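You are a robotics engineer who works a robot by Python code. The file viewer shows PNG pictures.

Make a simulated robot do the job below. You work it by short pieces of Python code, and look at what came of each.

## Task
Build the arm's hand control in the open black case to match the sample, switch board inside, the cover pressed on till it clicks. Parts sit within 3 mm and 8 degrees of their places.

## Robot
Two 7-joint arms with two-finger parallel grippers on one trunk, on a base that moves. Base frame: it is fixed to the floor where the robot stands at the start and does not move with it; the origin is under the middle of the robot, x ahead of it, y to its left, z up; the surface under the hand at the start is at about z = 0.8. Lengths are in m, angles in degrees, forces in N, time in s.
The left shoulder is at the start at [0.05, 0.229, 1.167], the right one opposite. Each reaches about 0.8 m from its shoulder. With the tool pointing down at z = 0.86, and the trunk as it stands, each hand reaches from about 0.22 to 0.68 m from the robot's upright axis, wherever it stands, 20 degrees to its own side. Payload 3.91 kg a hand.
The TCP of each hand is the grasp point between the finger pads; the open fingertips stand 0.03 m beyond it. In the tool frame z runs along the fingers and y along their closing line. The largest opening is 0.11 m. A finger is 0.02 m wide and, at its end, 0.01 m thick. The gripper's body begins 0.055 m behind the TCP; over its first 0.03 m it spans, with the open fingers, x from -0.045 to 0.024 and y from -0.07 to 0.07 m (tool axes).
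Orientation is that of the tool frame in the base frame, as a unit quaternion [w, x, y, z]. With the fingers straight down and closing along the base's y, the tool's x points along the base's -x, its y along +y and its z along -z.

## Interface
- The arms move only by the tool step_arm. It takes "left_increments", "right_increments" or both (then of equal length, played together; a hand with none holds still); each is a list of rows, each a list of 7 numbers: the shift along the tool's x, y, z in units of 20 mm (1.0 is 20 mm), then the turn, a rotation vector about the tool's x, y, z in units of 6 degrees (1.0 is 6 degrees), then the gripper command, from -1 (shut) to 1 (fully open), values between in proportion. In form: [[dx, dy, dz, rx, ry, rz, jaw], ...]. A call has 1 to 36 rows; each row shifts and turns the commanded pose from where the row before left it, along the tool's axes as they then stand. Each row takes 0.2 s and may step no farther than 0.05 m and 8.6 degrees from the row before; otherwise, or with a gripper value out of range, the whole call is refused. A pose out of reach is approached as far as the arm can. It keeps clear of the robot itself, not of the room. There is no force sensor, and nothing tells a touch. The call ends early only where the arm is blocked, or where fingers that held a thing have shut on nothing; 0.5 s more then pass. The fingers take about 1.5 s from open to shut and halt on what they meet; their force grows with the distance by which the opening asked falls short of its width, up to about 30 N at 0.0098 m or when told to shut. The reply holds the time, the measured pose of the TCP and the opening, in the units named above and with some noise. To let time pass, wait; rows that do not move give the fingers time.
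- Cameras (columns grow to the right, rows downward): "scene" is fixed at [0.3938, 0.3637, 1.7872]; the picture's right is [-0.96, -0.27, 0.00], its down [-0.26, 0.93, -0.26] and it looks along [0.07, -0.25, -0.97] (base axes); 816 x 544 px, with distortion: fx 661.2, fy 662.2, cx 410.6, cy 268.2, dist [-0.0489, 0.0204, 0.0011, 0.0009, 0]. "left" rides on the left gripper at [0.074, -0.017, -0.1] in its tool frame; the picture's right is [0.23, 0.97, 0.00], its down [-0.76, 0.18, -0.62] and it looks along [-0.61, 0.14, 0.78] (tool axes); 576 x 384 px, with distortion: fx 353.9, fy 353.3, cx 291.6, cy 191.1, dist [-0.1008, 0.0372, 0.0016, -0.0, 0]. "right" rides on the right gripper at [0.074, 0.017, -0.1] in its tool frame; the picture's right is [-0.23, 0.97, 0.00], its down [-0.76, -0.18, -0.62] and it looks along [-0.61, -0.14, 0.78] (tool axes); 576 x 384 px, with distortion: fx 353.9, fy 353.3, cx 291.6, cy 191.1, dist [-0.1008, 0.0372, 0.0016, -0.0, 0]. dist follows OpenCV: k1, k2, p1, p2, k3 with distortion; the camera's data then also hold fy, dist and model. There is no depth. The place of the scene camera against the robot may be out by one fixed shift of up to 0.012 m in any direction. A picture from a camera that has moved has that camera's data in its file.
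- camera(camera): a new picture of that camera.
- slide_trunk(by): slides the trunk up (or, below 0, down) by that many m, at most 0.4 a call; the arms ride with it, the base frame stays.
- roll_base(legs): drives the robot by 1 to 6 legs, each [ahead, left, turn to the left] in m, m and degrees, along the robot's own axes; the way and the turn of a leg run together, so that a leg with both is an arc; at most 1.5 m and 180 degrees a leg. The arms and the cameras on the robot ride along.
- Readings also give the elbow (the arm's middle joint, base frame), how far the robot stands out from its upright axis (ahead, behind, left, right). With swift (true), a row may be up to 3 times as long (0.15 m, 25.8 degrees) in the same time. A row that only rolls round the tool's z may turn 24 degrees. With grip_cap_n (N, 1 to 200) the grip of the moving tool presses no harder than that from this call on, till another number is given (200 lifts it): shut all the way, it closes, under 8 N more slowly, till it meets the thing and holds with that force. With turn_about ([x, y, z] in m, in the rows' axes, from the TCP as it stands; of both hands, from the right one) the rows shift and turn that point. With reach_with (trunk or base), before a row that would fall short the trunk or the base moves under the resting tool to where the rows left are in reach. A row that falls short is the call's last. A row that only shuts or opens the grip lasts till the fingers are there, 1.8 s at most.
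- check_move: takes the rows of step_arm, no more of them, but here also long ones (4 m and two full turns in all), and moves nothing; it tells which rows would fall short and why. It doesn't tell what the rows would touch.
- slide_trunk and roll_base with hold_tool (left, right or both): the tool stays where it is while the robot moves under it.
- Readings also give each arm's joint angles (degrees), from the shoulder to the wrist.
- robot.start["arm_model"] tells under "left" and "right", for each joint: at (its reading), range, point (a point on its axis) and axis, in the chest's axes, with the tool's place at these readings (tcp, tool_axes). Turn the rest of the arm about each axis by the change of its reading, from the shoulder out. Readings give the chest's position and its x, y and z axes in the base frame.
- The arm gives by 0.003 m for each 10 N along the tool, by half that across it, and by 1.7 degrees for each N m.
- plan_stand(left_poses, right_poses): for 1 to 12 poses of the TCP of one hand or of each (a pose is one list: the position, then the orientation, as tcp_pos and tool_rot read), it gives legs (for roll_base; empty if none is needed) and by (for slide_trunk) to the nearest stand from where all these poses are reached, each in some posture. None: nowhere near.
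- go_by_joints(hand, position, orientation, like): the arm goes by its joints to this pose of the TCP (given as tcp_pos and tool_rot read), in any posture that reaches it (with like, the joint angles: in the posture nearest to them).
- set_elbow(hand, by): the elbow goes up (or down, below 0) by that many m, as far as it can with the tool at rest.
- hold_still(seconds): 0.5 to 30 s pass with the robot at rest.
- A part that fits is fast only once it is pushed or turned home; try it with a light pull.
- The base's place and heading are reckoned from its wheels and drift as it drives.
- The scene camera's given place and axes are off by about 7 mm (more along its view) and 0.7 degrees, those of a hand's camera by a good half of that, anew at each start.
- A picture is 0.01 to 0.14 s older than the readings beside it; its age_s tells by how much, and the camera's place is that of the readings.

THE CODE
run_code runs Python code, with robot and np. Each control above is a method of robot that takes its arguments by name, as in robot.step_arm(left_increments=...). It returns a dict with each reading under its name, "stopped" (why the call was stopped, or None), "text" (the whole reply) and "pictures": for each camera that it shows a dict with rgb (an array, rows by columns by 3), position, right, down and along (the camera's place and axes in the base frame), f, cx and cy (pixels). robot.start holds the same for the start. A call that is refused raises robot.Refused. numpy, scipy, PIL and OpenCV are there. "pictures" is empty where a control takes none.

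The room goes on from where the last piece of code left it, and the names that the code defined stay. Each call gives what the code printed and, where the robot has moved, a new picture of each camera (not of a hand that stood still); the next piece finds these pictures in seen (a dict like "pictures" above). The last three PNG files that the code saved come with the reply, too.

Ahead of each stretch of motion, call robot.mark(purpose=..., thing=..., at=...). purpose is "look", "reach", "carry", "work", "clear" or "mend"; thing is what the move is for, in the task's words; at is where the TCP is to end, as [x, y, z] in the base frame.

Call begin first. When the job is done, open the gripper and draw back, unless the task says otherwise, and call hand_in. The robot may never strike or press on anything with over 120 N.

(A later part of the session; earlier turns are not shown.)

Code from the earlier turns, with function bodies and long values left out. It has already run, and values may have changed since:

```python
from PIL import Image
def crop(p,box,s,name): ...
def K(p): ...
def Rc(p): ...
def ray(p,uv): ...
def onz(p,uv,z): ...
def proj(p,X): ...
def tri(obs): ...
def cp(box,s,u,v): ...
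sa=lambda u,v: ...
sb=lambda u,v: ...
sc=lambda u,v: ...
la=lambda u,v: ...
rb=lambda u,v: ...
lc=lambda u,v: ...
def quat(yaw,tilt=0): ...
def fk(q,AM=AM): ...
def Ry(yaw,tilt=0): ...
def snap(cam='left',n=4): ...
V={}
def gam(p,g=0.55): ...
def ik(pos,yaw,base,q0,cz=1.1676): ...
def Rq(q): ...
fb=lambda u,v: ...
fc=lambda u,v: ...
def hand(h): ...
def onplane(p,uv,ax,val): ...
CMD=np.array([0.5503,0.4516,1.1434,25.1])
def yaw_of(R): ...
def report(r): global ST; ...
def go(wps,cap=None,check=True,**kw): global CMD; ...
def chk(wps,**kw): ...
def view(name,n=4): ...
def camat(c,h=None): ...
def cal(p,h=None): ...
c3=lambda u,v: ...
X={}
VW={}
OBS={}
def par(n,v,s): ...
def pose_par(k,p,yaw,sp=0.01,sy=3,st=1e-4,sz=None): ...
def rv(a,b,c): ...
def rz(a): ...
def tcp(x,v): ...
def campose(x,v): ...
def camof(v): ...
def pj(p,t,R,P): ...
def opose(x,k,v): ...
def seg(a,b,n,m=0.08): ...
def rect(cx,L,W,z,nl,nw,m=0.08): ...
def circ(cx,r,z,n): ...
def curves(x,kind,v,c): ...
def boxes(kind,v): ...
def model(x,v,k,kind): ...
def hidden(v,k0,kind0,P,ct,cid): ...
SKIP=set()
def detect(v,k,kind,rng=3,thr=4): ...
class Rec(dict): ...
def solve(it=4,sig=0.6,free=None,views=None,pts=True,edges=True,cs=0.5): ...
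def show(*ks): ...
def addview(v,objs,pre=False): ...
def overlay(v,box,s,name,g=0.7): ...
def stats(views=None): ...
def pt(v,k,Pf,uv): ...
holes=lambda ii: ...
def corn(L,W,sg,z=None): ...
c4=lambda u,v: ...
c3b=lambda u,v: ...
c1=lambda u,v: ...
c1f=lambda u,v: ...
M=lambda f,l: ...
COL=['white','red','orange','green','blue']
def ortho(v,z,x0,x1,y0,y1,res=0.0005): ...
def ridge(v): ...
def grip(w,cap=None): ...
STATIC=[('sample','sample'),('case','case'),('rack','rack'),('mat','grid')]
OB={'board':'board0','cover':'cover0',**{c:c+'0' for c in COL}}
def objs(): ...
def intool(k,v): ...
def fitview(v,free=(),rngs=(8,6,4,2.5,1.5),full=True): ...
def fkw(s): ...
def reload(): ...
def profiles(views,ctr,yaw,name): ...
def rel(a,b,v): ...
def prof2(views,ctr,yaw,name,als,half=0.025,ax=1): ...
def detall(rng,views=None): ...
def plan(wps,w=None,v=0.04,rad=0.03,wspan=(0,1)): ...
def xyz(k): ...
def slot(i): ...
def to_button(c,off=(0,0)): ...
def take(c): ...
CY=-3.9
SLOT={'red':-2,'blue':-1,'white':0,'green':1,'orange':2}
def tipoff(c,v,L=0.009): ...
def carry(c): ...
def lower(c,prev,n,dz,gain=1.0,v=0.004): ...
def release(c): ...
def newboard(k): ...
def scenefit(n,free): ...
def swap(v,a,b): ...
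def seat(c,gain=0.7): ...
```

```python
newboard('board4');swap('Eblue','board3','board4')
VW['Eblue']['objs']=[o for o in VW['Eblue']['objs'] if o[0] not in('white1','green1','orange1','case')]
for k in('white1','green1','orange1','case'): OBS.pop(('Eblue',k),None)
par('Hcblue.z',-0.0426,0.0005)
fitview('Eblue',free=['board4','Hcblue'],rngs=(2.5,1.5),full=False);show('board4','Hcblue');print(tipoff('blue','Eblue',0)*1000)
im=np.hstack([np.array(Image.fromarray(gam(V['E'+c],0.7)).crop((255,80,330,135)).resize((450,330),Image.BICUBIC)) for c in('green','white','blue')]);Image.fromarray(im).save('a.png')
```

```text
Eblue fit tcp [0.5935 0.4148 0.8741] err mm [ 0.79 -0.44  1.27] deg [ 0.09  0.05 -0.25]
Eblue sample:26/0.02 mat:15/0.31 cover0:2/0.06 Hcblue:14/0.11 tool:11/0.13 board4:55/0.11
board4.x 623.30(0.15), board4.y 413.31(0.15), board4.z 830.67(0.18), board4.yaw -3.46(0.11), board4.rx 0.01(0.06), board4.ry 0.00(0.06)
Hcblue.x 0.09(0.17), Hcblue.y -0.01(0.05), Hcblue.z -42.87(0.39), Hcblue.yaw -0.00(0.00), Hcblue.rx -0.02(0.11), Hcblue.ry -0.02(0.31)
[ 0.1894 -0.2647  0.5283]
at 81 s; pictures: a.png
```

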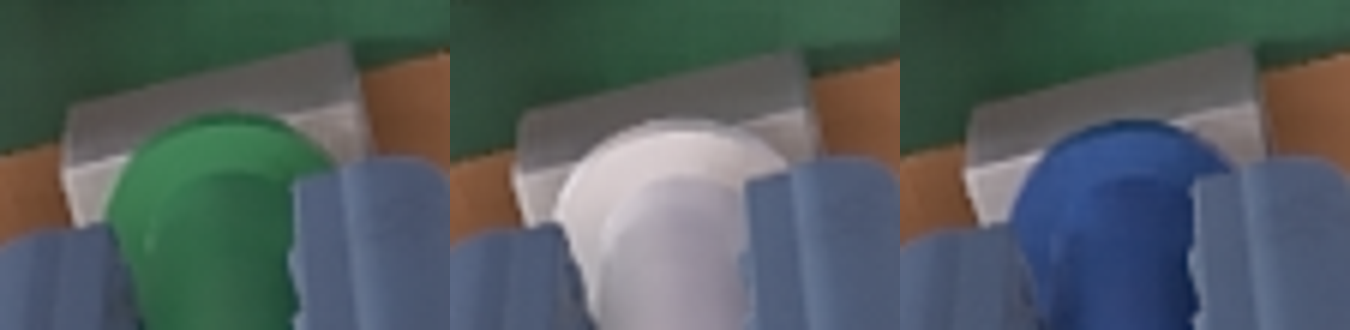

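```python
for c in('white','green','orange'): OB.pop(c)
STATIC.remove(('case','case'))
release('blue')
to_button('red',(-0.0003,0.0))
OB.pop('blue')
def scenefit(n,free,extra=[]):
    V[n]=snap('scene',4);VW[n]=dict(cam='scene',objs=[(OB['board'],'board')]+extra)
    for rng in(2,1.5): detall(rng,[n]);solve(3,free=free,views=[u for u in VW if any(k in free for k,_ in VW[u]['objs'])])
    stats([n]);show(*free)
for c in('white','green','orange','blue'): pose_par(c+'3',slot(SLOT[c]),0,sp=0.001,sy=1e-3,st=0.003,sz=0.0003);OB[c]=c+'3'
pose_par('case2',xyz('case'),-3.8,sp=0.001,sy=0.5,sz=0.0001)
scenefit('S9',['board4','case2']+[c+'3' for c in('white','green','orange','blue')],[('case2','case')]+[(c+'3','button') for c in('white','green','orange','blue')]);show('case')
overlay('Pred',(100,0,460,280),3,'a.png',0.9)
```

```text
t 81.8 cmd [ 0.5927  0.4152  0.8728 -3.9   ] err mm [ 1.4 -0.9 -1. ] deg [ 0.    0.11 -0.23] w 0.0261 stop None
   q [81.5, 32.8, -97.0, 88.7, -97.0, 78.3, -93.7] elbow [0.5319, 0.1284, 1.1256] chest [0.0842, 0.3354, 1.1675]
Fblue cam-based tcp err mm [ 2.4 -0.3 -1.4] [-0.   -0.07 -0.14]
Fblue fit tcp [0.5939 0.4147 0.8718] err mm [ 1.17 -0.55 -1.02] deg [-0.01  0.01 -0.2 ]
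Fblue sample:23/0.07 mat:12/0.13 board4:68/0.15 cover0:1/0.20 blue1:48/0.16 tool:18/0.15
blue1.x 593.72(0.26), blue1.y 414.88(0.11), blue1.z 830.90(0.54), blue1.yaw 0.00(0.00), blue1.rx -0.08(0.22), blue1.ry 0.10(0.38)
off mm [ 0.36 -0.24  0.23]
23 every row is in reach
t 86.8 cmd [  0.468   -0.0889   0.872  -70.    ] err mm [ 1.1  0.2 -2.2] deg [ 0.16  0.03 -0.3 ] w 0.0261 stop None
   q [86.0, 124.0, -109.0, 116.1, -97.9, 69.1, -91.4] elbow [0.1994, -0.1616, 1.168] chest [0.0844, 0.3373, 1.1649]
Pred cam-based tcp err mm [ 1.5 -1.8 -1.7] [ 0.13  0.05 -0.18]
Pred fit tcp [ 0.4692 -0.0897  0.8701] err mm [ 1.17 -0.77 -1.87] deg [ 0.13  0.14 -0.24]
Pred rack:20/0.09 mat:34/0.26 red0:48/0.12 tool:18/0.13
button in tool (array([-0.0009, -0.0005, -0.0423]), array([70.2402, -0.1203, -0.1421]))
S9 board4:52/0.25 case2:83/0.39 white3:49/0.12 green3:49/0.15 orange3:49/0.13 blue3:49/0.16
board4.x 623.33(0.06), board4.y 413.29(0.06), board4.z 830.64(0.14), board4.yaw -3.47(0.06), board4.rx 0.02(0.06), board4.ry 0.00(0.06)
case2.x 623.24(0.19), case2.y 412.48(0.15), case2.z 833.15(0.10), case2.yaw -4.20(0.17), case2.rx 0.00(0.01), case2.ry -0.00(0.01)
white3.x 623.61(0.24), white3.y 412.99(0.17), white3.z 830.67(0.30), white3.yaw -0.00(0.00), white3.rx 0.01(0.17), white3.ry -0.01(0.17)
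green3.x 653.81(0.26), green3.y 411.44(0.16), green3.z 830.68(0.30), green3.yaw -0.00(0.00), green3.rx -0.01(0.17), green3.ry -0.00(0.17)
orange3.x 683.76(0.25), orange3.y 409.93(0.16), orange3.z 830.68(0.30), orange3.yaw -0.00(0.00), orange3.rx 0.01(0.17), orange3.ry -0.01(0.17)
blue3.x 594.19(0.26), blue3.y 414.96(0.16), blue3.z 830.68(0.30), blue3.yaw 0.00(0.00), blue3.rx -0.01(0.17), blue3.ry 0.03(0.17)
case.x 623.37(0.15), case.y 413.02(0.11), case.z 833.15(0.27), case.yaw -3.87(0.04), case.rx 0.00(0.01), case.ry -0.00(0.01)
at 87 s; pictures: scene, right, b.png, a.png
```

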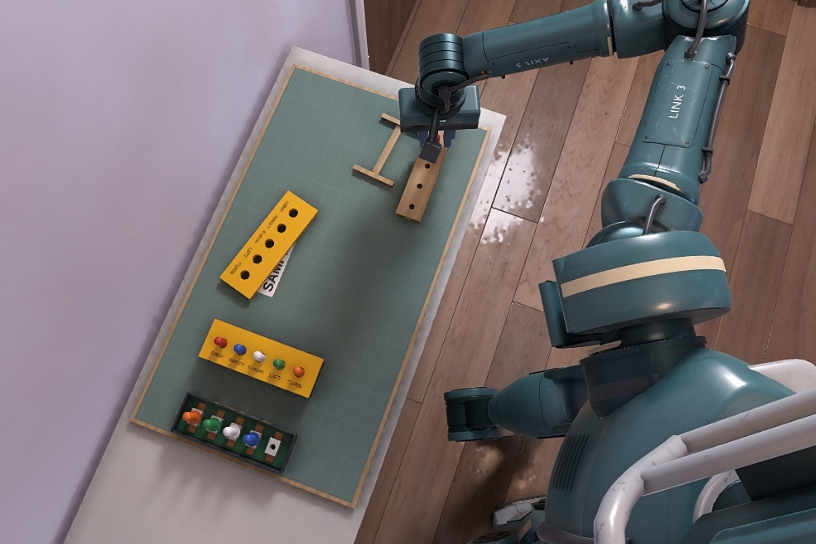

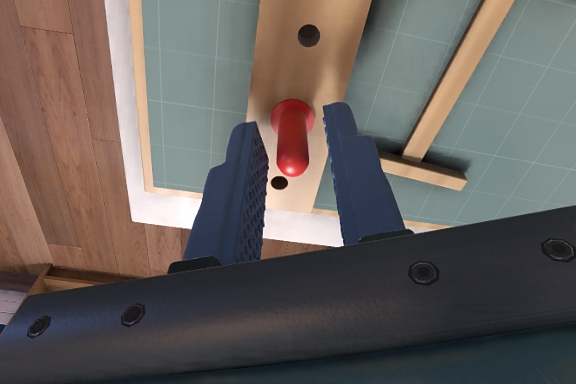

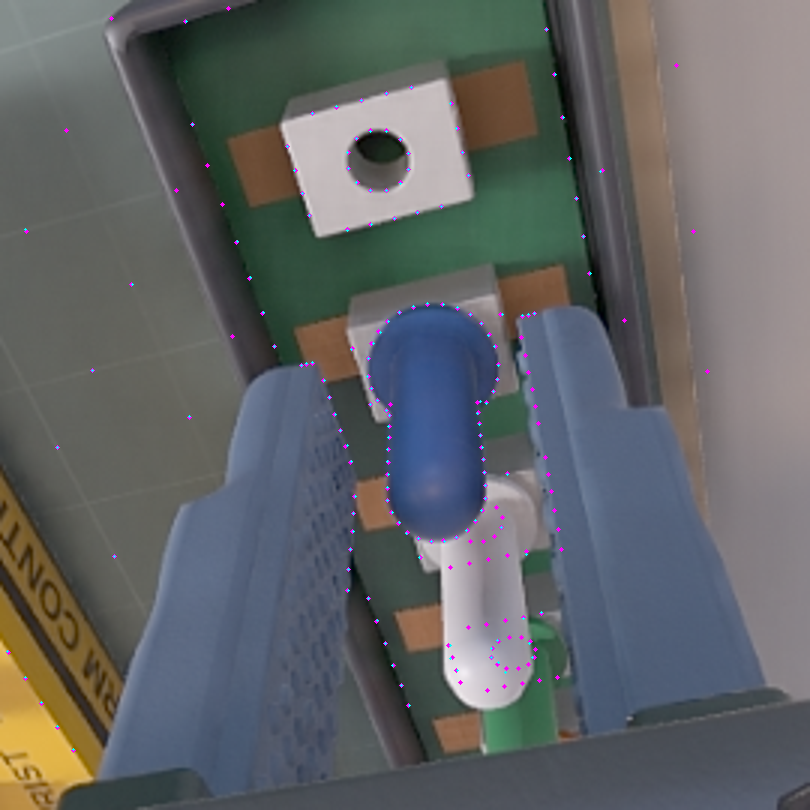

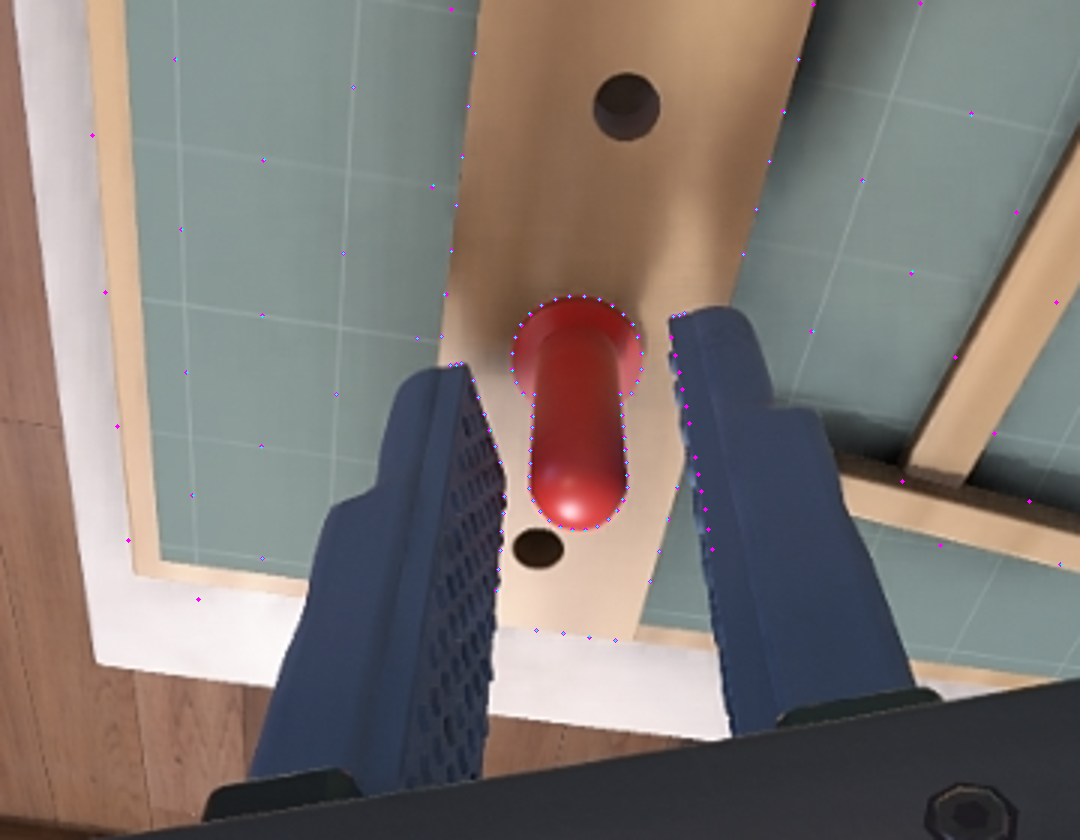

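```python
for v in VW:
    if v not in('R1','R2','R7','S0'):
        for k in('case','case2','case_'):
            OBS.pop((v,k),None);SKIP.update({(v,k,i) for i in range(12)})
STATIC.append(('case','case'))
for n in 'GCDEF': SKIP.update({(n+'red','case',i) for i in range(12)})
ERR=np.array([0.0008,0.0,0])
take('red');carry('red');seat('red',gain=0.6)
```

```text
t 87.5 cmd [  0.468   -0.0889   0.872  -70.    ] err mm [ 1.   0.1 -2.3] deg [ 0.16  0.03 -0.3 ] w 0.0105 stop None
   q [86.0, 124.0, -109.0, 116.1, -97.9, 69.1, -91.4] elbow [0.1994, -0.1616, 1.168] chest [0.0843, 0.3373, 1.1649]
Gred cam-based tcp err mm [ 1.4 -1.9 -1.8] [ 0.13  0.06 -0.18]
Gred fit tcp [ 0.4689 -0.0898  0.8698] err mm [ 0.95 -0.94 -2.21] deg [ 0.15  0.11 -0.26]
Gred rack:18/0.13 mat:34/0.23 Hgred:13/0.01 tool:8/0.10
Hgred.x -0.83(0.14), Hgred.y 0.00(0.19), Hgred.z -42.26(0.20), Hgred.yaw 0.00(0.00), Hgred.rx 0.11(0.71), Hgred.ry 0.20(0.38)
24 every row is in reach
t 92.7 cmd [ 0.5635  0.4169  0.8959 -3.9   ] err mm [ 0.6  0.5 -0.9] deg [0.   0.11 0.  ] w 0.0105 stop None
   q [82.0, 34.0, -94.4, 96.0, -97.5, 81.9, -88.1] elbow [0.5338, 0.1183, 1.1287] chest [0.0844, 0.336, 1.1679]
Cred cam-based tcp err mm [ 0.5 -0.7 -1.1] [ 0.03  0.05 -0.04]
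Cred fit tcp [0.5642 0.4168 0.8947] err mm [ 0.74 -0.08 -1.23] deg [-0.02  0.05 -0.02]
Cred sample:33/0.06 mat:37/0.20 board4:18/0.10 cover0:3/0.06 Hcred:13/0.15 blue3:6/0.25 tool:10/0.12
Hcred.x -0.89(0.15), Hcred.y -0.02(0.19), Hcred.z -42.24(0.20), Hcred.yaw -0.00(0.00), Hcred.rx -0.05(0.47), Hcred.ry 0.39(0.35)
board4.x 623.44(0.13), board4.y 413.20(0.12), board4.z 830.62(0.16), board4.yaw -3.46(0.07), board4.rx 0.02(0.06), board4.ry 0.00(0.06)
tip off mm [-0.34 -0.03 12.82]
t 93.6 cmd [ 0.5637  0.4169  0.8876 -3.9   ] err mm [ 0.3 -0.2 -0.4] deg [0.   0.11 0.  ] w 0.0105 stop None
   q [81.3, 33.8, -94.7, 95.6, -98.2, 81.2, -88.2] elbow [0.5361, 0.1236, 1.127] chest [0.0844, 0.3359, 1.1679]
Dred cam-based tcp err mm [ 1.4  0.3 -0.1] [0.09 0.01 0.06]
Dred fit tcp [0.5642 0.4167 0.8872] err mm [ 0.48 -0.13 -0.36] deg [ 0.01  0.02 -0.01]
Dred sample:32/0.04 mat:31/0.14 board4:11/0.17 Hcred:13/0.25 blue3:9/0.25 tool:10/0.12
tip off mm [-0.36 -0.05  5.36] flange above switch 14.36
t 95.2 cmd [ 0.5639  0.4169  0.8722 -3.9   ] err mm [-0.6  1.   0.7] deg [0. 0. 0.] w 0.0105 stop None
   q [79.9, 33.4, -95.4, 94.7, -99.4, 79.8, -88.4] elbow [0.5324, 0.1249, 1.1184] chest [0.0842, 0.3358, 1.1679]
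Ered cam-based tcp err mm [ 1.2 -0.7  0.7] [-0.01  0.02 -0.02]
Ered fit tcp [0.564  0.417  0.8729] err mm [0.15 0.12 0.72] deg [-0.01 -0.01 -0.03]
Ered sample:26/0.10 mat:23/0.23 board4:3/0.27 Hcred:12/0.25 blue3:14/0.24 tool:10/0.13
tip off mm [-0.45  0.22 -8.91] flange above switch 0.08
at 95 s; pictures: scene, right, a.png
```

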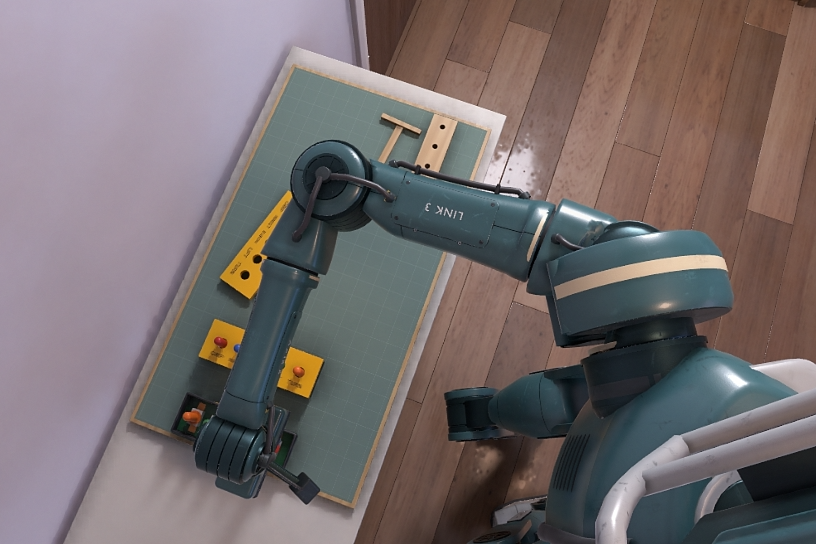

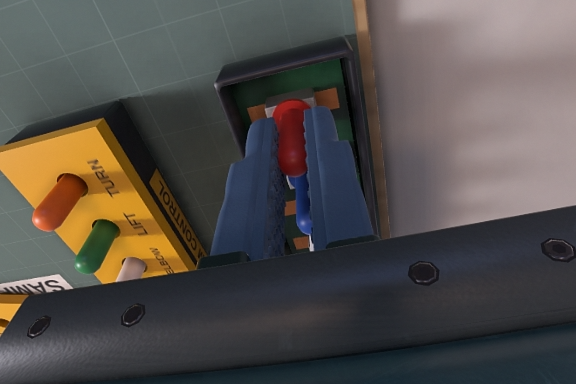

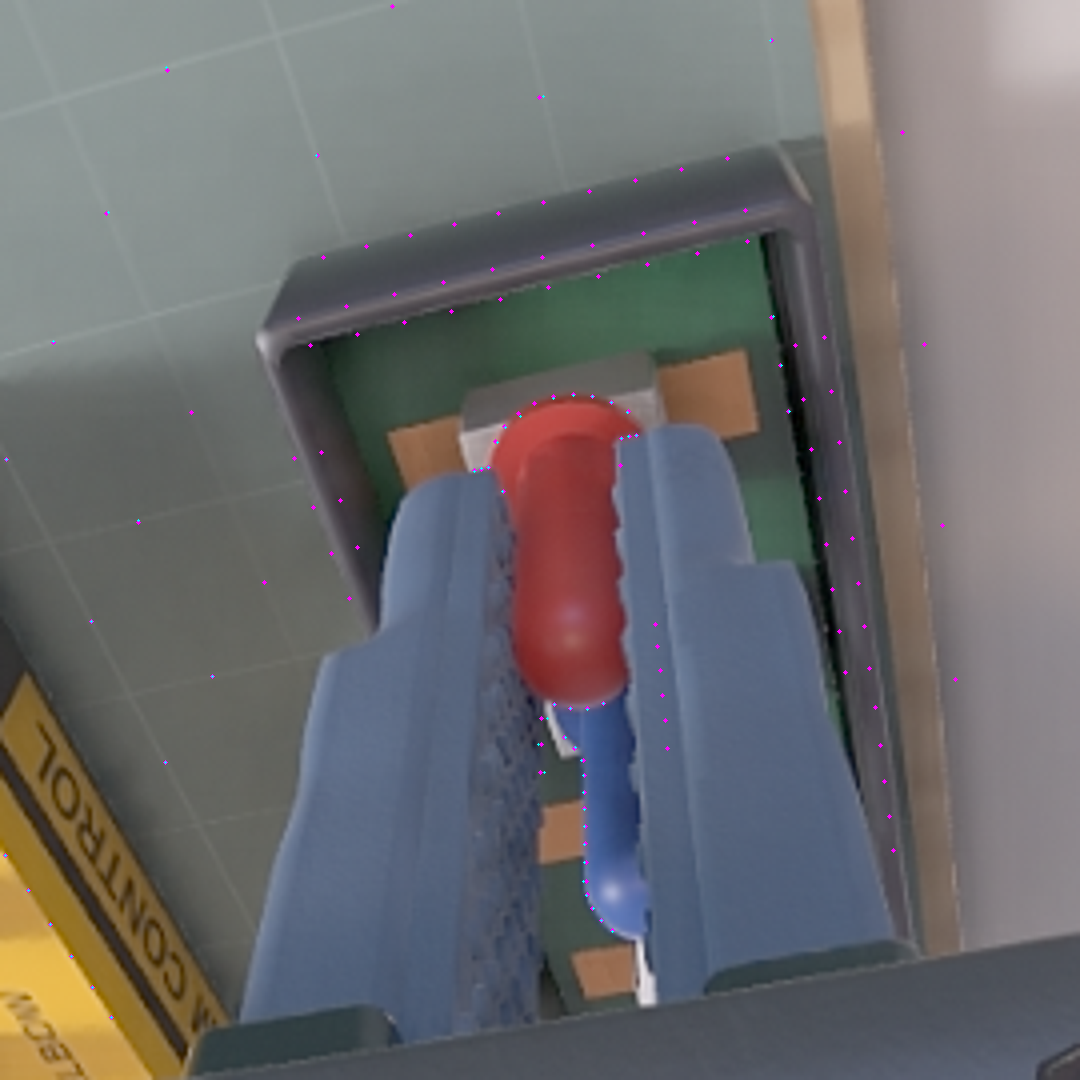

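```python
newboard('board5')
release('red')
show('sample','cover0','mat','case')
crop(gam(V['Fred'],0.6),(0,70,220,280),6,'a.png')
ctr=np.array([0.6233,0.4135,0.8330])
prof2(['Fred','Fblue','Fwhite','Fgreen','Forange'],ctr,-3.85,'c.png',[[(-.08,-.074)],[(-.078,-.062),(-.06,-.048)],[(-.046,-.033),(-.03,-.018)],[(-.016,-.003),(0,.012)],[(.014,.027),(.03,.042)]])
```

```text
t 96.0 cmd [ 0.5639  0.4169  0.8722 -3.9   ] err mm [-0.6 -0.2 -0.2] deg [0. 0. 0.] w 0.0255 stop None
   q [79.8, 33.4, -95.5, 94.7, -99.5, 79.7, -88.4] elbow [0.5329, 0.1257, 1.1199] chest [0.0844, 0.3359, 1.1678]
Fred cam-based tcp err mm [-0.7 -0.   0.6] [0.11 0.01 0.  ]
Fred fit tcp [0.564  0.4171 0.8718] err mm [ 0.09  0.25 -0.41] deg [ 0.03 -0.02 -0.03]
Fred sample:24/0.14 mat:22/0.21 board5:11/0.26 red1:48/0.14 white3:3/0.19 blue3:33/0.20 tool:18/0.13
red1.x 563.49(0.28), red1.y 417.04(0.12), red1.z 830.66(0.54), red1.yaw -0.00(0.00), red1.rx 0.06(0.22), red1.ry 0.14(0.39)
off mm [-0.06  0.21  0.04]
sample.x 618.01(0.11), sample.y 304.12(0.11), sample.z 842.14(0.16), sample.yaw -3.88(0.03), sample.rx 0.00(0.01), sample.ry -0.00(0.01)
cover0.x 667.56(0.13), cover0.y 135.31(0.14), cover0.z 824.00(0.18), cover0.yaw 71.39(0.06), cover0.rx -0.04(0.09), cover0.ry -0.10(0.06)
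mat.x 572.26(0.10), mat.y 145.53(0.10), mat.z 812.00(0.16), mat.yaw -3.85(0.02), mat.rx -0.00(0.01), mat.ry 0.00(0.01)
case.x 623.28(0.19), case.y 413.06(0.12), case.z 833.14(0.39), case.yaw -3.84(0.05), case.rx 0.00(0.01), case.ry -0.00(0.01)
at 96 s; pictures: scene, right, b.png, a.png, c.png
```

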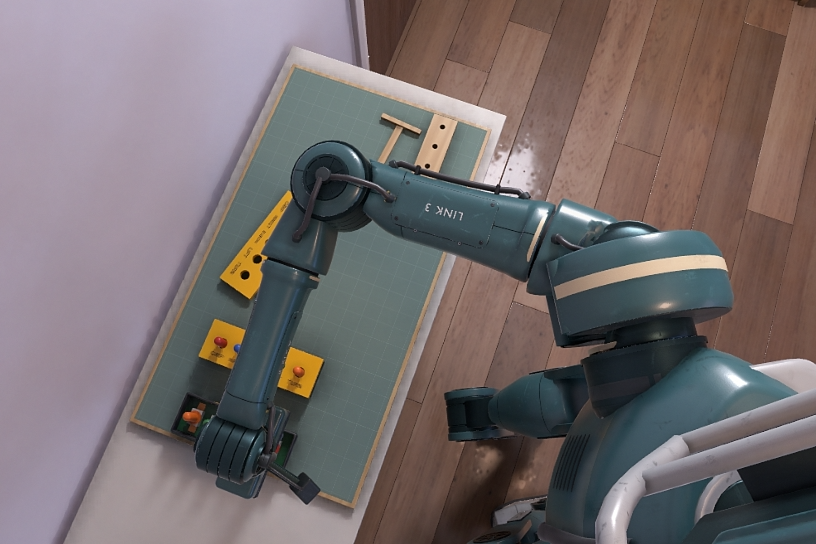

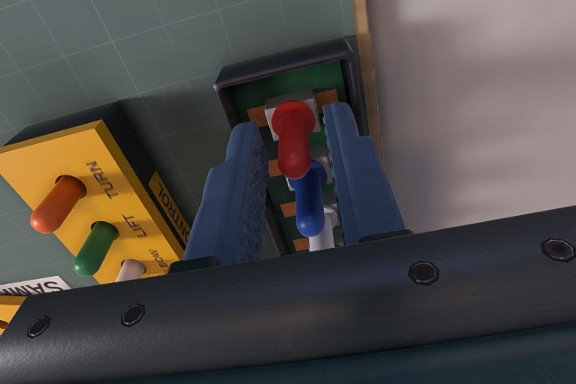

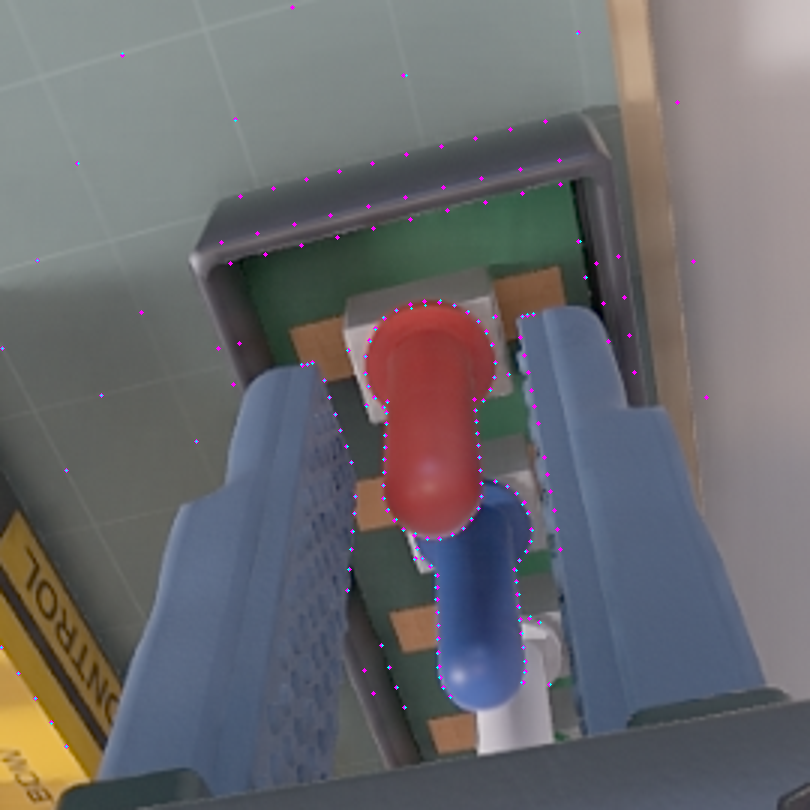

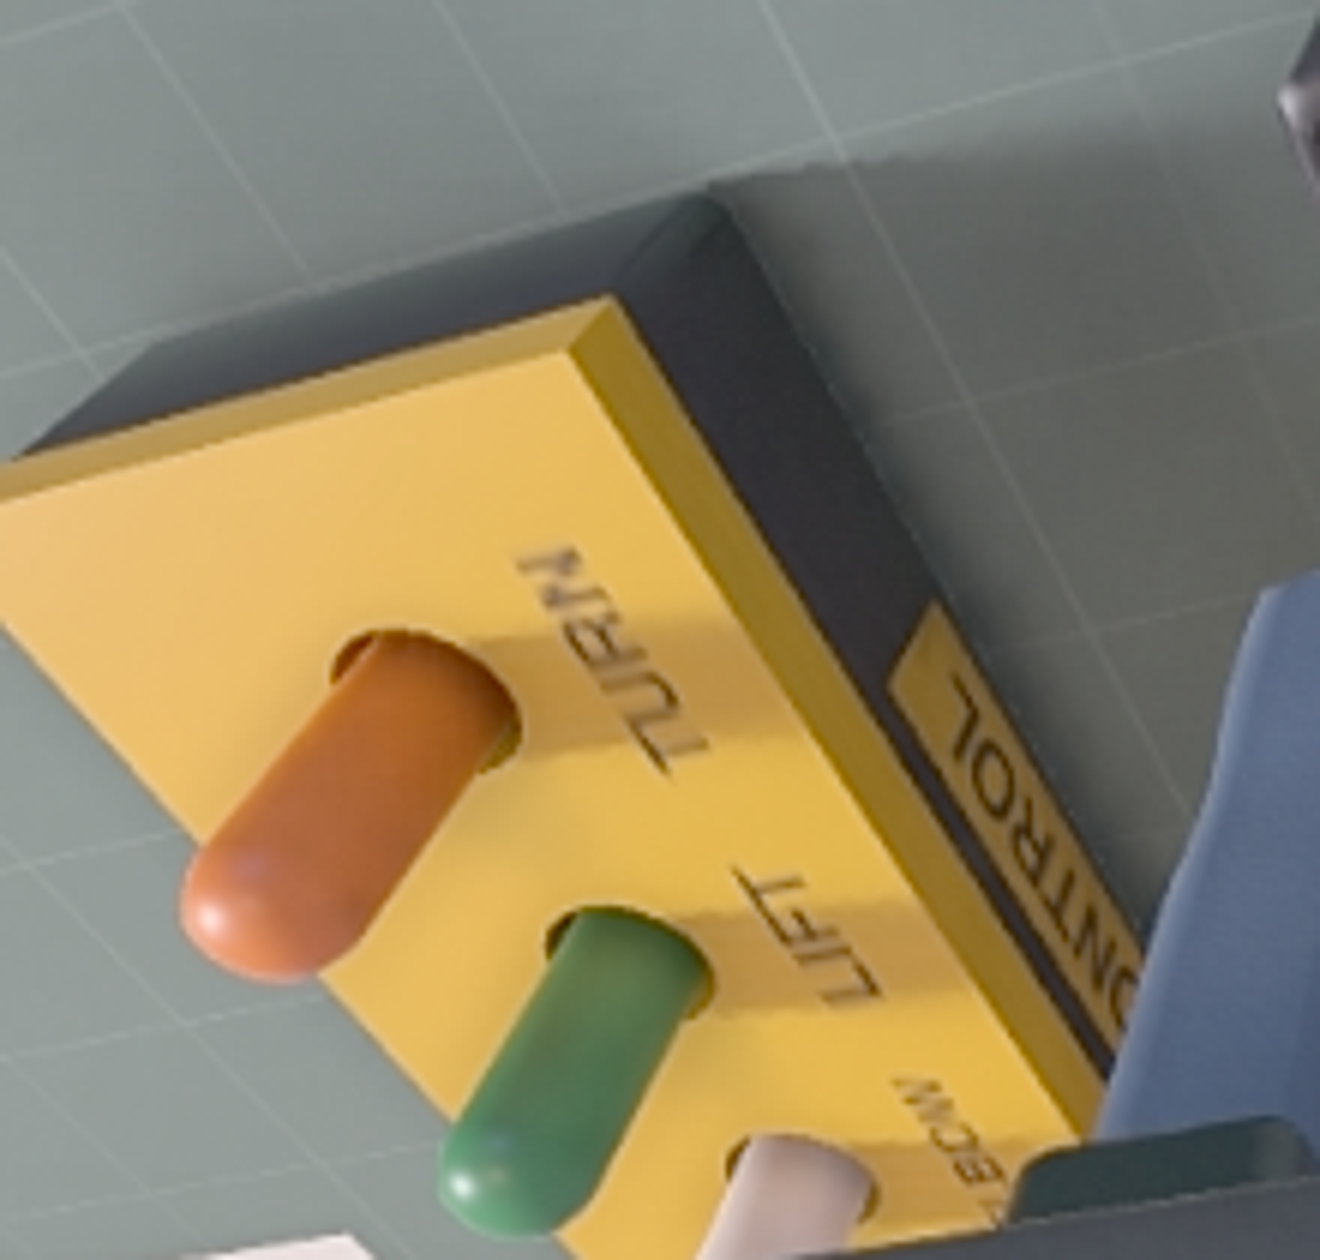

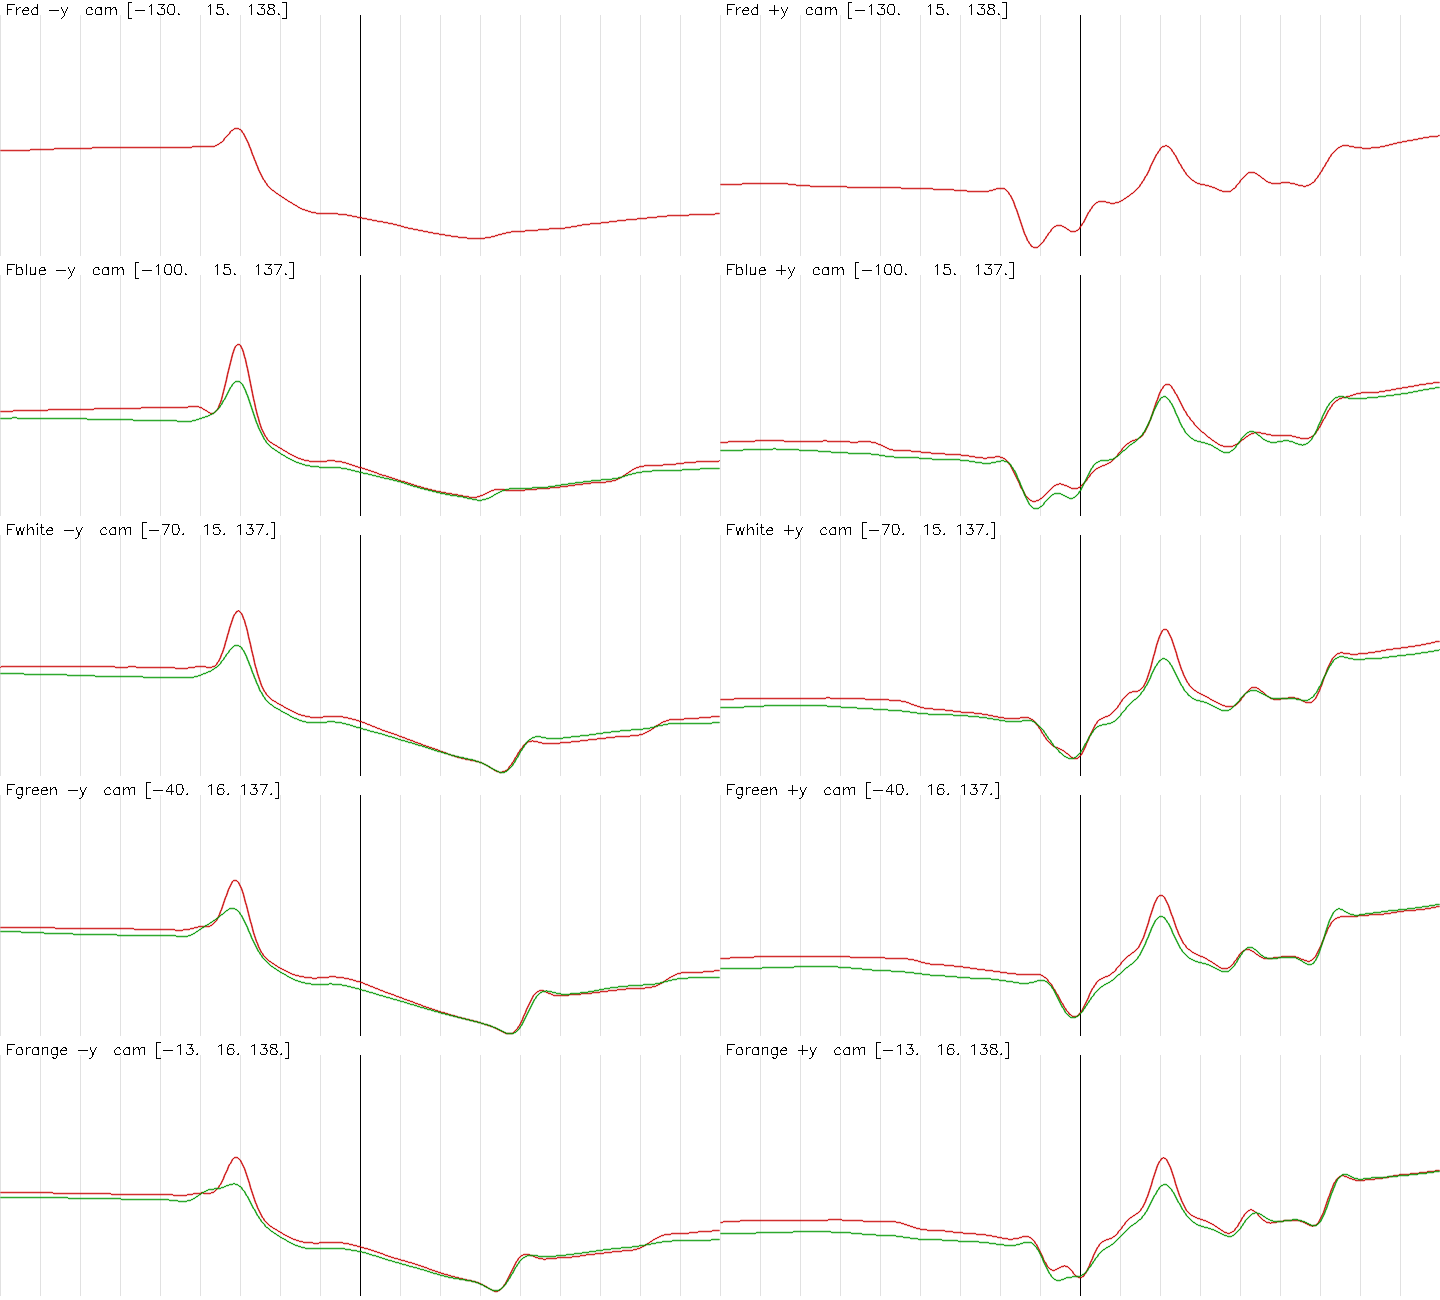

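```python
prof2(['Fred','Cred','Fblue','Corange','Dorange'],ctr,-3.87,'c.png',[[(-.02,-.012),(.012,.02)],[(-.02,-.012),(.012,.02)],[(-.023,-.017)],[(.017,.023)],[(.018,.023)]],half=0.0818,ax=0)
c=camof('Fred');f6=lambda u,v:cp((0,70),6,u,v)
top=onz(c,f6(569,351),X['sample.z']);print(top)
for uv in[(612,294),(705,188)]:
    o,d=ray(c,f6(*uv));s=(top-o)[:2]@d[:2]/(d[:2]@d[:2]);print(o+d*s)
cy=np.degrees(X['cover0.yaw'])-180;cv_=xyz('cover0');print(cy,cv_)
chk([[CMD[0],CMD[1],0.93,CY],[cv_[0],cv_[1],0.925,cy],[cv_[0],cv_[1],0.846,cy]],v=[0.02,0.04,0.015],rad=0.02)
chk([[CMD[0],CMD[1],0.93,CY],[cv_[0],cv_[1],0.925,cy],[0.623,0.4135,0.925,-183.9]],v=0.04,rad=0.02)
```

```text
[0.5354 0.3391 0.8421]
[0.535  0.3389 0.8342]
[0.5349 0.3389 0.8163]
-108.60504161360568 [0.6676 0.1353 0.824 ]
25 every row is in reach
31 every row is in reach
at 96 s; pictures: scene, c.png
```

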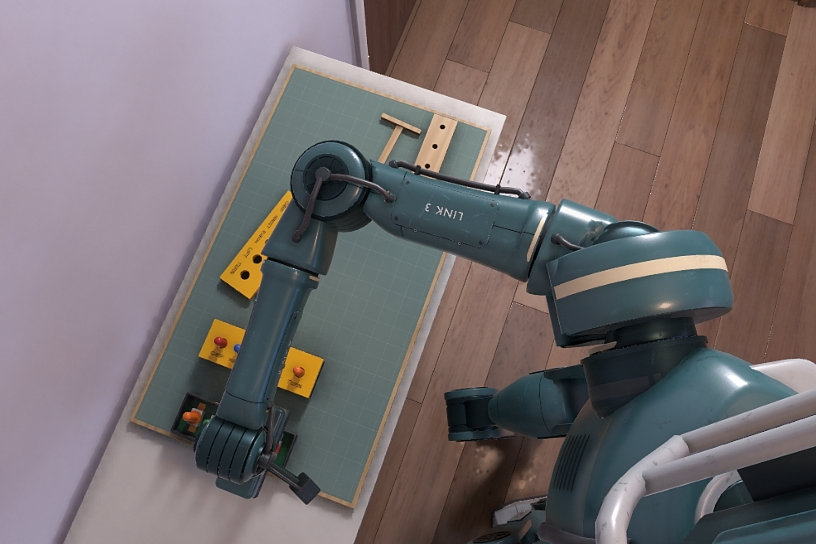

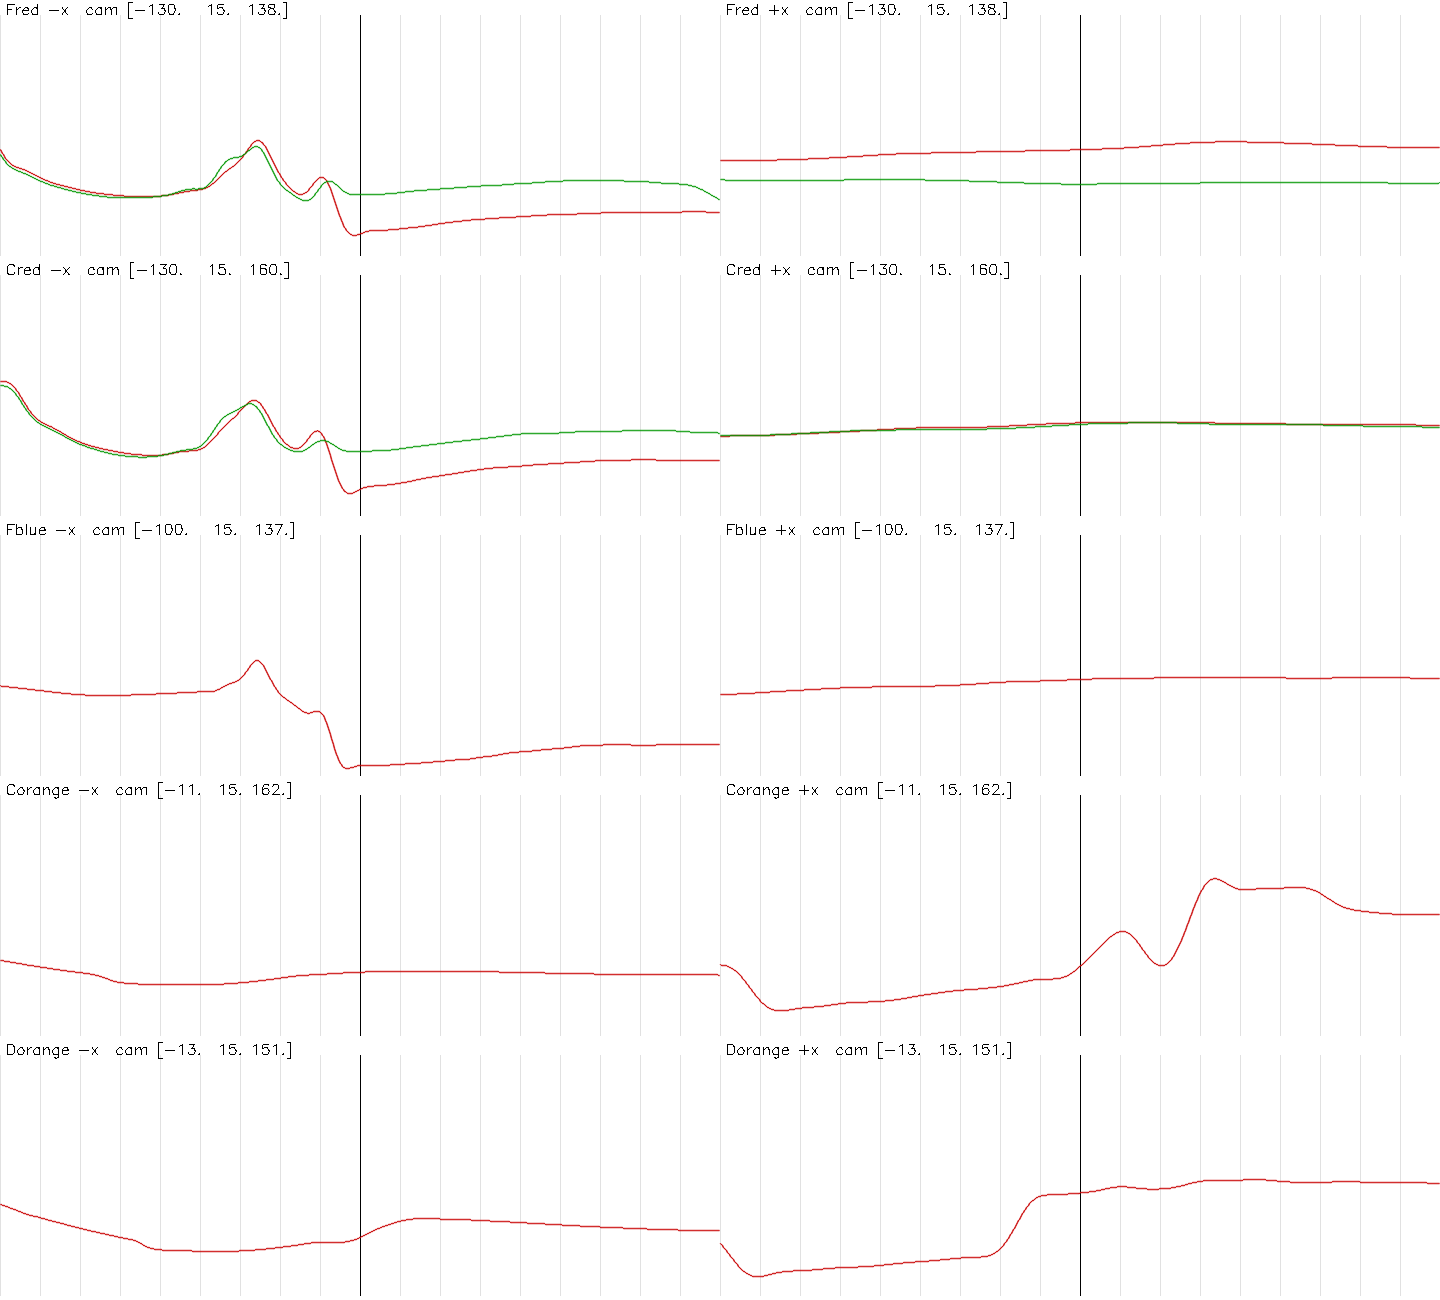

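```python
KC=np.array([0.6228,0.4137,0.8341]);KY=-3.87
SKIP.update({(n,'case',i) for i in range(12) for n in('K0','K1','K2','K3','K4','K5','K6','K7','K8','K9','K10','K11','K12')})
robot.mark(purpose='reach',thing='cover',at=[0.6676,0.1353,0.846])
go([[CMD[0],CMD[1],0.93,CY],[0.6672,0.1355,0.92,-108.6],[0.6672,0.1355,0.8470,-108.6]],v=[0.02,0.04,0.012],rad=[0.02,0.035],w=0.078,wspan=(0.2,0.6));view('K0')
fitview('K0',free=['cover0']);print(intool('cover0','K0'));show('cover0','h')
overlay('K0',(100,0,460,280),3,'a.png',0.9)
for c in COL: pose_par(c+'4',slot(SLOT[c]),0,sp=0.001,sy=1e-3,st=0.003,sz=0.0003);OB[c]=c+'4'
scenefit('S10',['board5']+[c+'4' for c in COL],[(c+'4','button') for c in COL])
crop(gam(V['S10'],0.7),(160,300,340,490),5,'b.png')
```

```text
t 101.8 cmd [   0.6672    0.1355    0.847  -108.6   ] err mm [ 0.4 -0.7  5.7] deg [0.52 0.65 0.12] w 0.0766 stop None
   q [75.7, 70.0, -94.2, 89.5, -94.0, 72.5, -26.3] elbow [0.4593, -0.0555, 1.1334] chest [0.0842, 0.3372, 1.1681]
K0 cam-based tcp err mm [ 1.1 -0.9  5.9] [0.38 0.66 0.05]
K0 fit tcp [0.6679 0.1345 0.8531] err mm [ 0.68 -0.99  6.08] deg [0.49 0.69 0.1 ]
K0 mat:29/0.32 cover0:21/0.32 tool:30/0.12
(array([-0.0006, -0.0002, -0.029 ]), array([179.8655,   0.2184,  -0.8287]))
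cover0.x 667.51(0.11), cover0.y 135.39(0.13), cover0.z 824.06(0.17), cover0.yaw 71.36(0.06), cover0.rx -0.02(0.09), cover0.ry -0.03(0.06)
h.x -3.16(0.09), h.y -1.68(0.06), h.z 1.27(0.12), h.rx -0.28(0.02), h.ry -0.21(0.03), h.rz 0.34(0.02)
S10 board5:78/0.13 white4:48/0.13 red4:50/0.25 orange4:48/0.13 green4:49/0.17 blue4:49/0.20
board5.x 623.42(0.21), board5.y 413.13(0.09), board5.z 830.60(0.19), board5.yaw -3.49(0.10), board5.rx 0.00(0.06), board5.ry 0.00(0.06)
white4.x 623.50(0.24), white4.y 413.04(0.17), white4.z 830.64(0.30), white4.yaw -0.00(0.00), white4.rx 0.02(0.17), white4.ry 0.00(0.17)
red4.x 563.46(0.23), red4.y 417.05(0.17), red4.z 830.64(0.30), red4.yaw 0.00(0.00), red4.rx 0.01(0.17), red4.ry 0.01(0.17)
orange4.x 683.63(0.25), orange4.y 409.90(0.17), orange4.z 830.64(0.30), orange4.yaw -0.00(0.00), orange4.rx 0.01(0.17), orange4.ry -0.02(0.17)
green4.x 653.79(0.26), green4.y 411.39(0.16), green4.z 830.64(0.30), green4.yaw -0.00(0.00), green4.rx 0.00(0.17), green4.ry 0.01(0.17)
blue4.x 594.16(0.27), blue4.y 415.07(0.16), blue4.z 830.65(0.30), blue4.yaw 0.00(0.00), blue4.rx -0.03(0.17), blue4.ry 0.03(0.17)
at 102 s; pictures: scene, right, a.png, b.png
```

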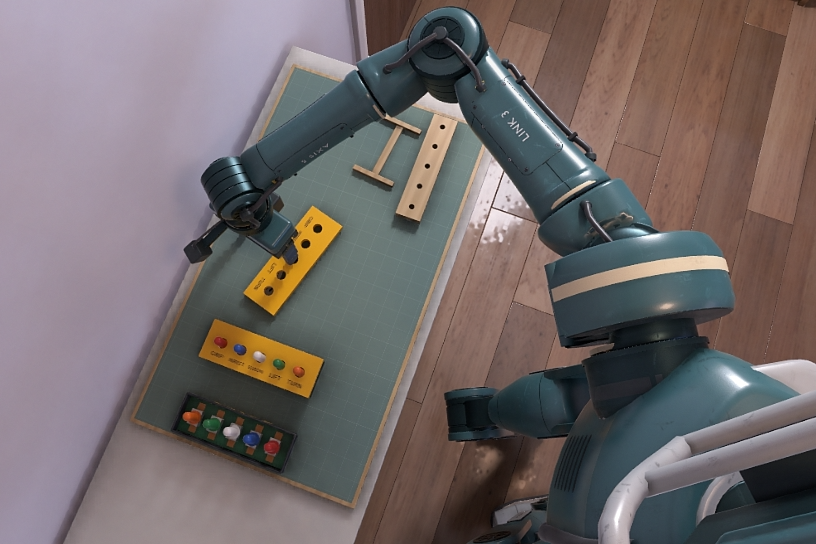

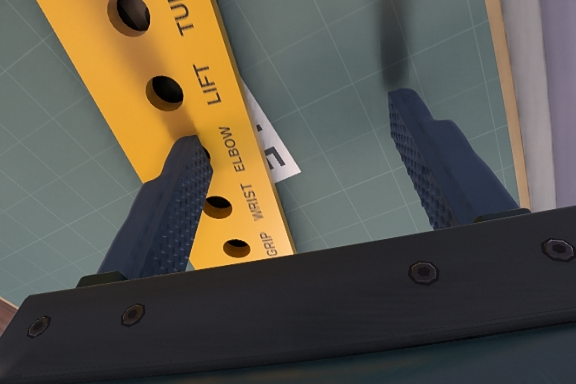

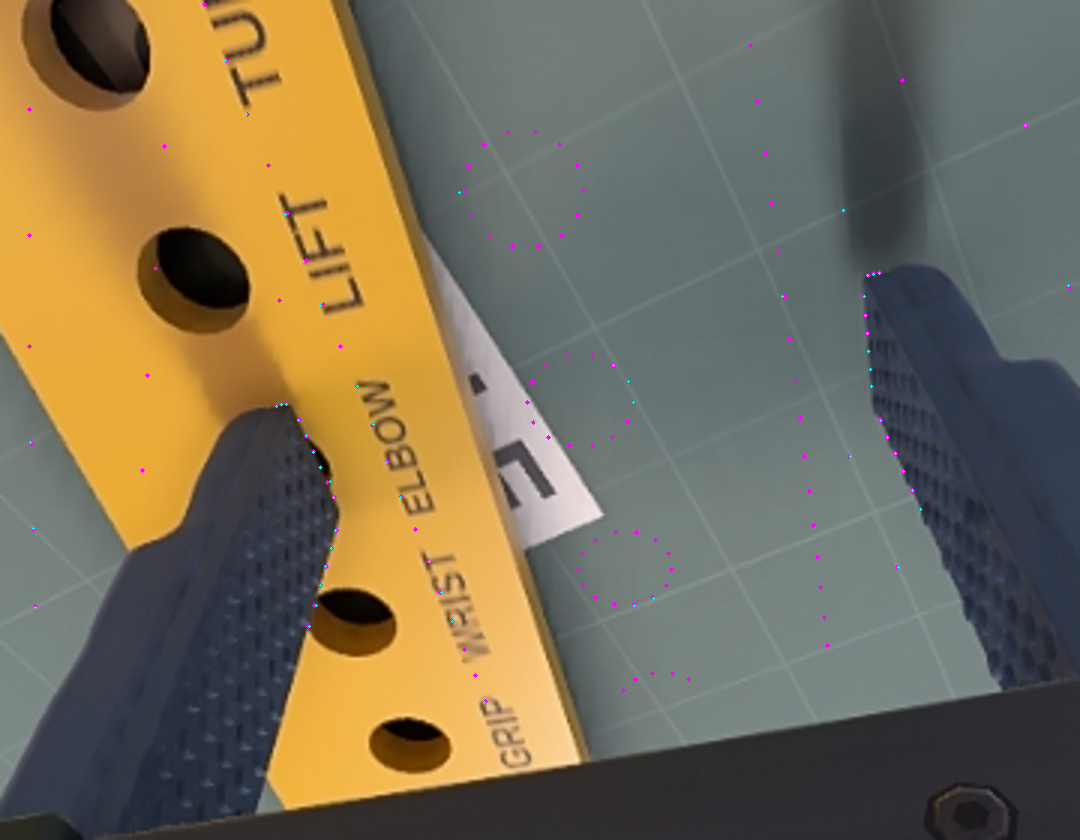

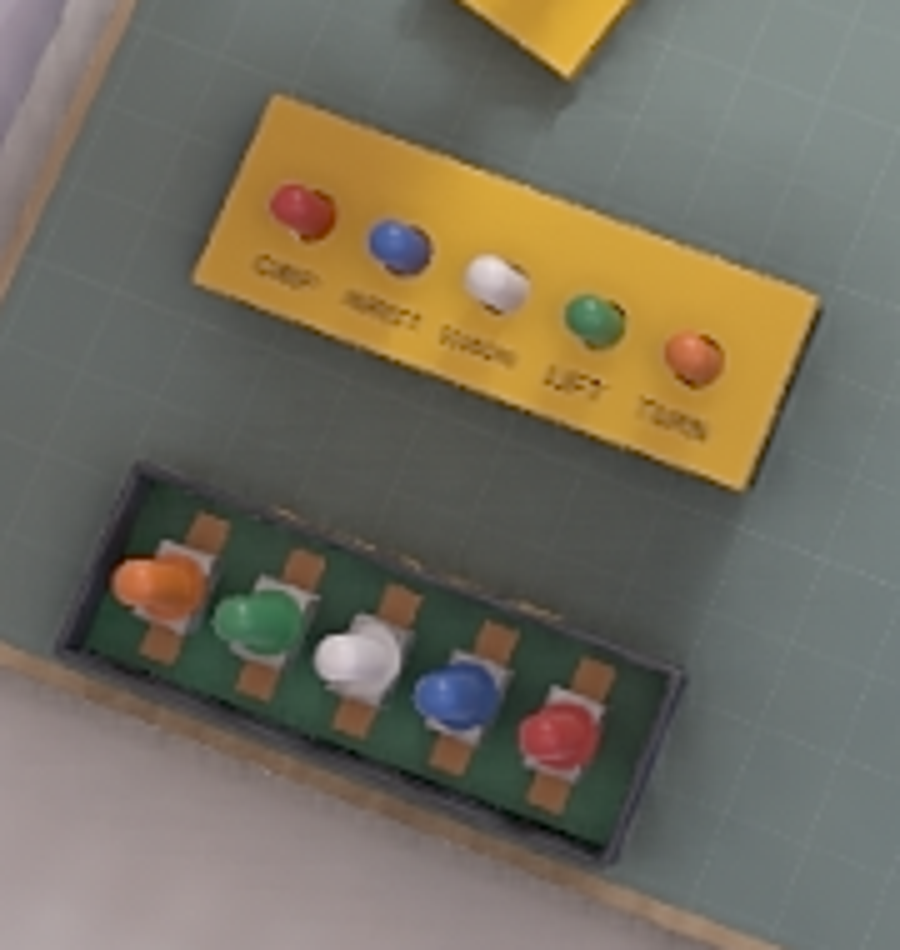

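```python
c=camof('K0');f3=lambda u,v:cp((100,0),3,u,v)
hs=np.array([onz(c,f3(*uv),0.824) for uv in[(411,745),(353,622),(194,279),(86,44)]]);print(hs)
d=hs[3]-hs[0];pose_par('cover1',hs.mean(0),np.degrees(np.arctan2(d[1],d[0])),sp=0.003,sy=2,st=0.003,sz=0.0005)
OBS.pop(('K0','cover0'));swap('K0','cover0','cover1');OB['cover']='cover1'
fitview('K0',free=['cover1'])
V['S11']=snap('scene');VW['S11']=dict(cam='scene',objs=[('cover1','cover')],roi=[(300,195),(360,215),(280,330),(235,295),(262,262),(300,272),(304,240),(295,225)])
for rng in(2,1.5): detall(rng,['S11','K0']);solve(3)
show('cover0','cover1','h');stats(['K0','S11']);print(intool('cover1','K0'))
overlay('K0',(0,0,460,280),3,'a.png',0.9)
crop(np.clip(128+2*(V['S11']['img']-V['S0']['img']),0,255).astype(np.uint8),(120,40,520,520),2.5,'b.png')
```

```text
[[0.6053 0.0923 0.824 ]
 [0.6152 0.1204 0.824 ]
 [0.6349 0.1771 0.824 ]
 [0.6445 0.2051 0.824 ]]
K0 fit tcp [0.6679 0.1346 0.8533] err mm [ 0.66 -0.93  6.27] deg [0.47 0.65 0.09]
K0 mat:44/0.25 tool:21/0.12 cover1:68/0.11
cover0.x 667.57(0.12), cover0.y 135.34(0.13), cover0.z 824.01(0.17), cover0.yaw 71.35(0.06), cover0.rx -0.02(0.09), cover0.ry -0.03(0.06)
cover1.x 624.40(0.13), cover1.y 148.57(0.13), cover1.z 823.79(0.20), cover1.yaw 70.70(0.08), cover1.rx -0.02(0.15), cover1.ry 0.00(0.12)
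h.x -3.14(0.09), h.y -1.71(0.06), h.z 1.23(0.12), h.rx -0.29(0.02), h.ry -0.21(0.03), h.rz 0.34(0.02)
K0 mat:43/0.24 tool:21/0.13 cover1:68/0.13
S11 cover1:107/0.12
(array([ 0.0007, -0.0452, -0.0301]), array([179.2086,   0.2249,  -0.7823]))
at 102 s; pictures: a.png, b.png
```

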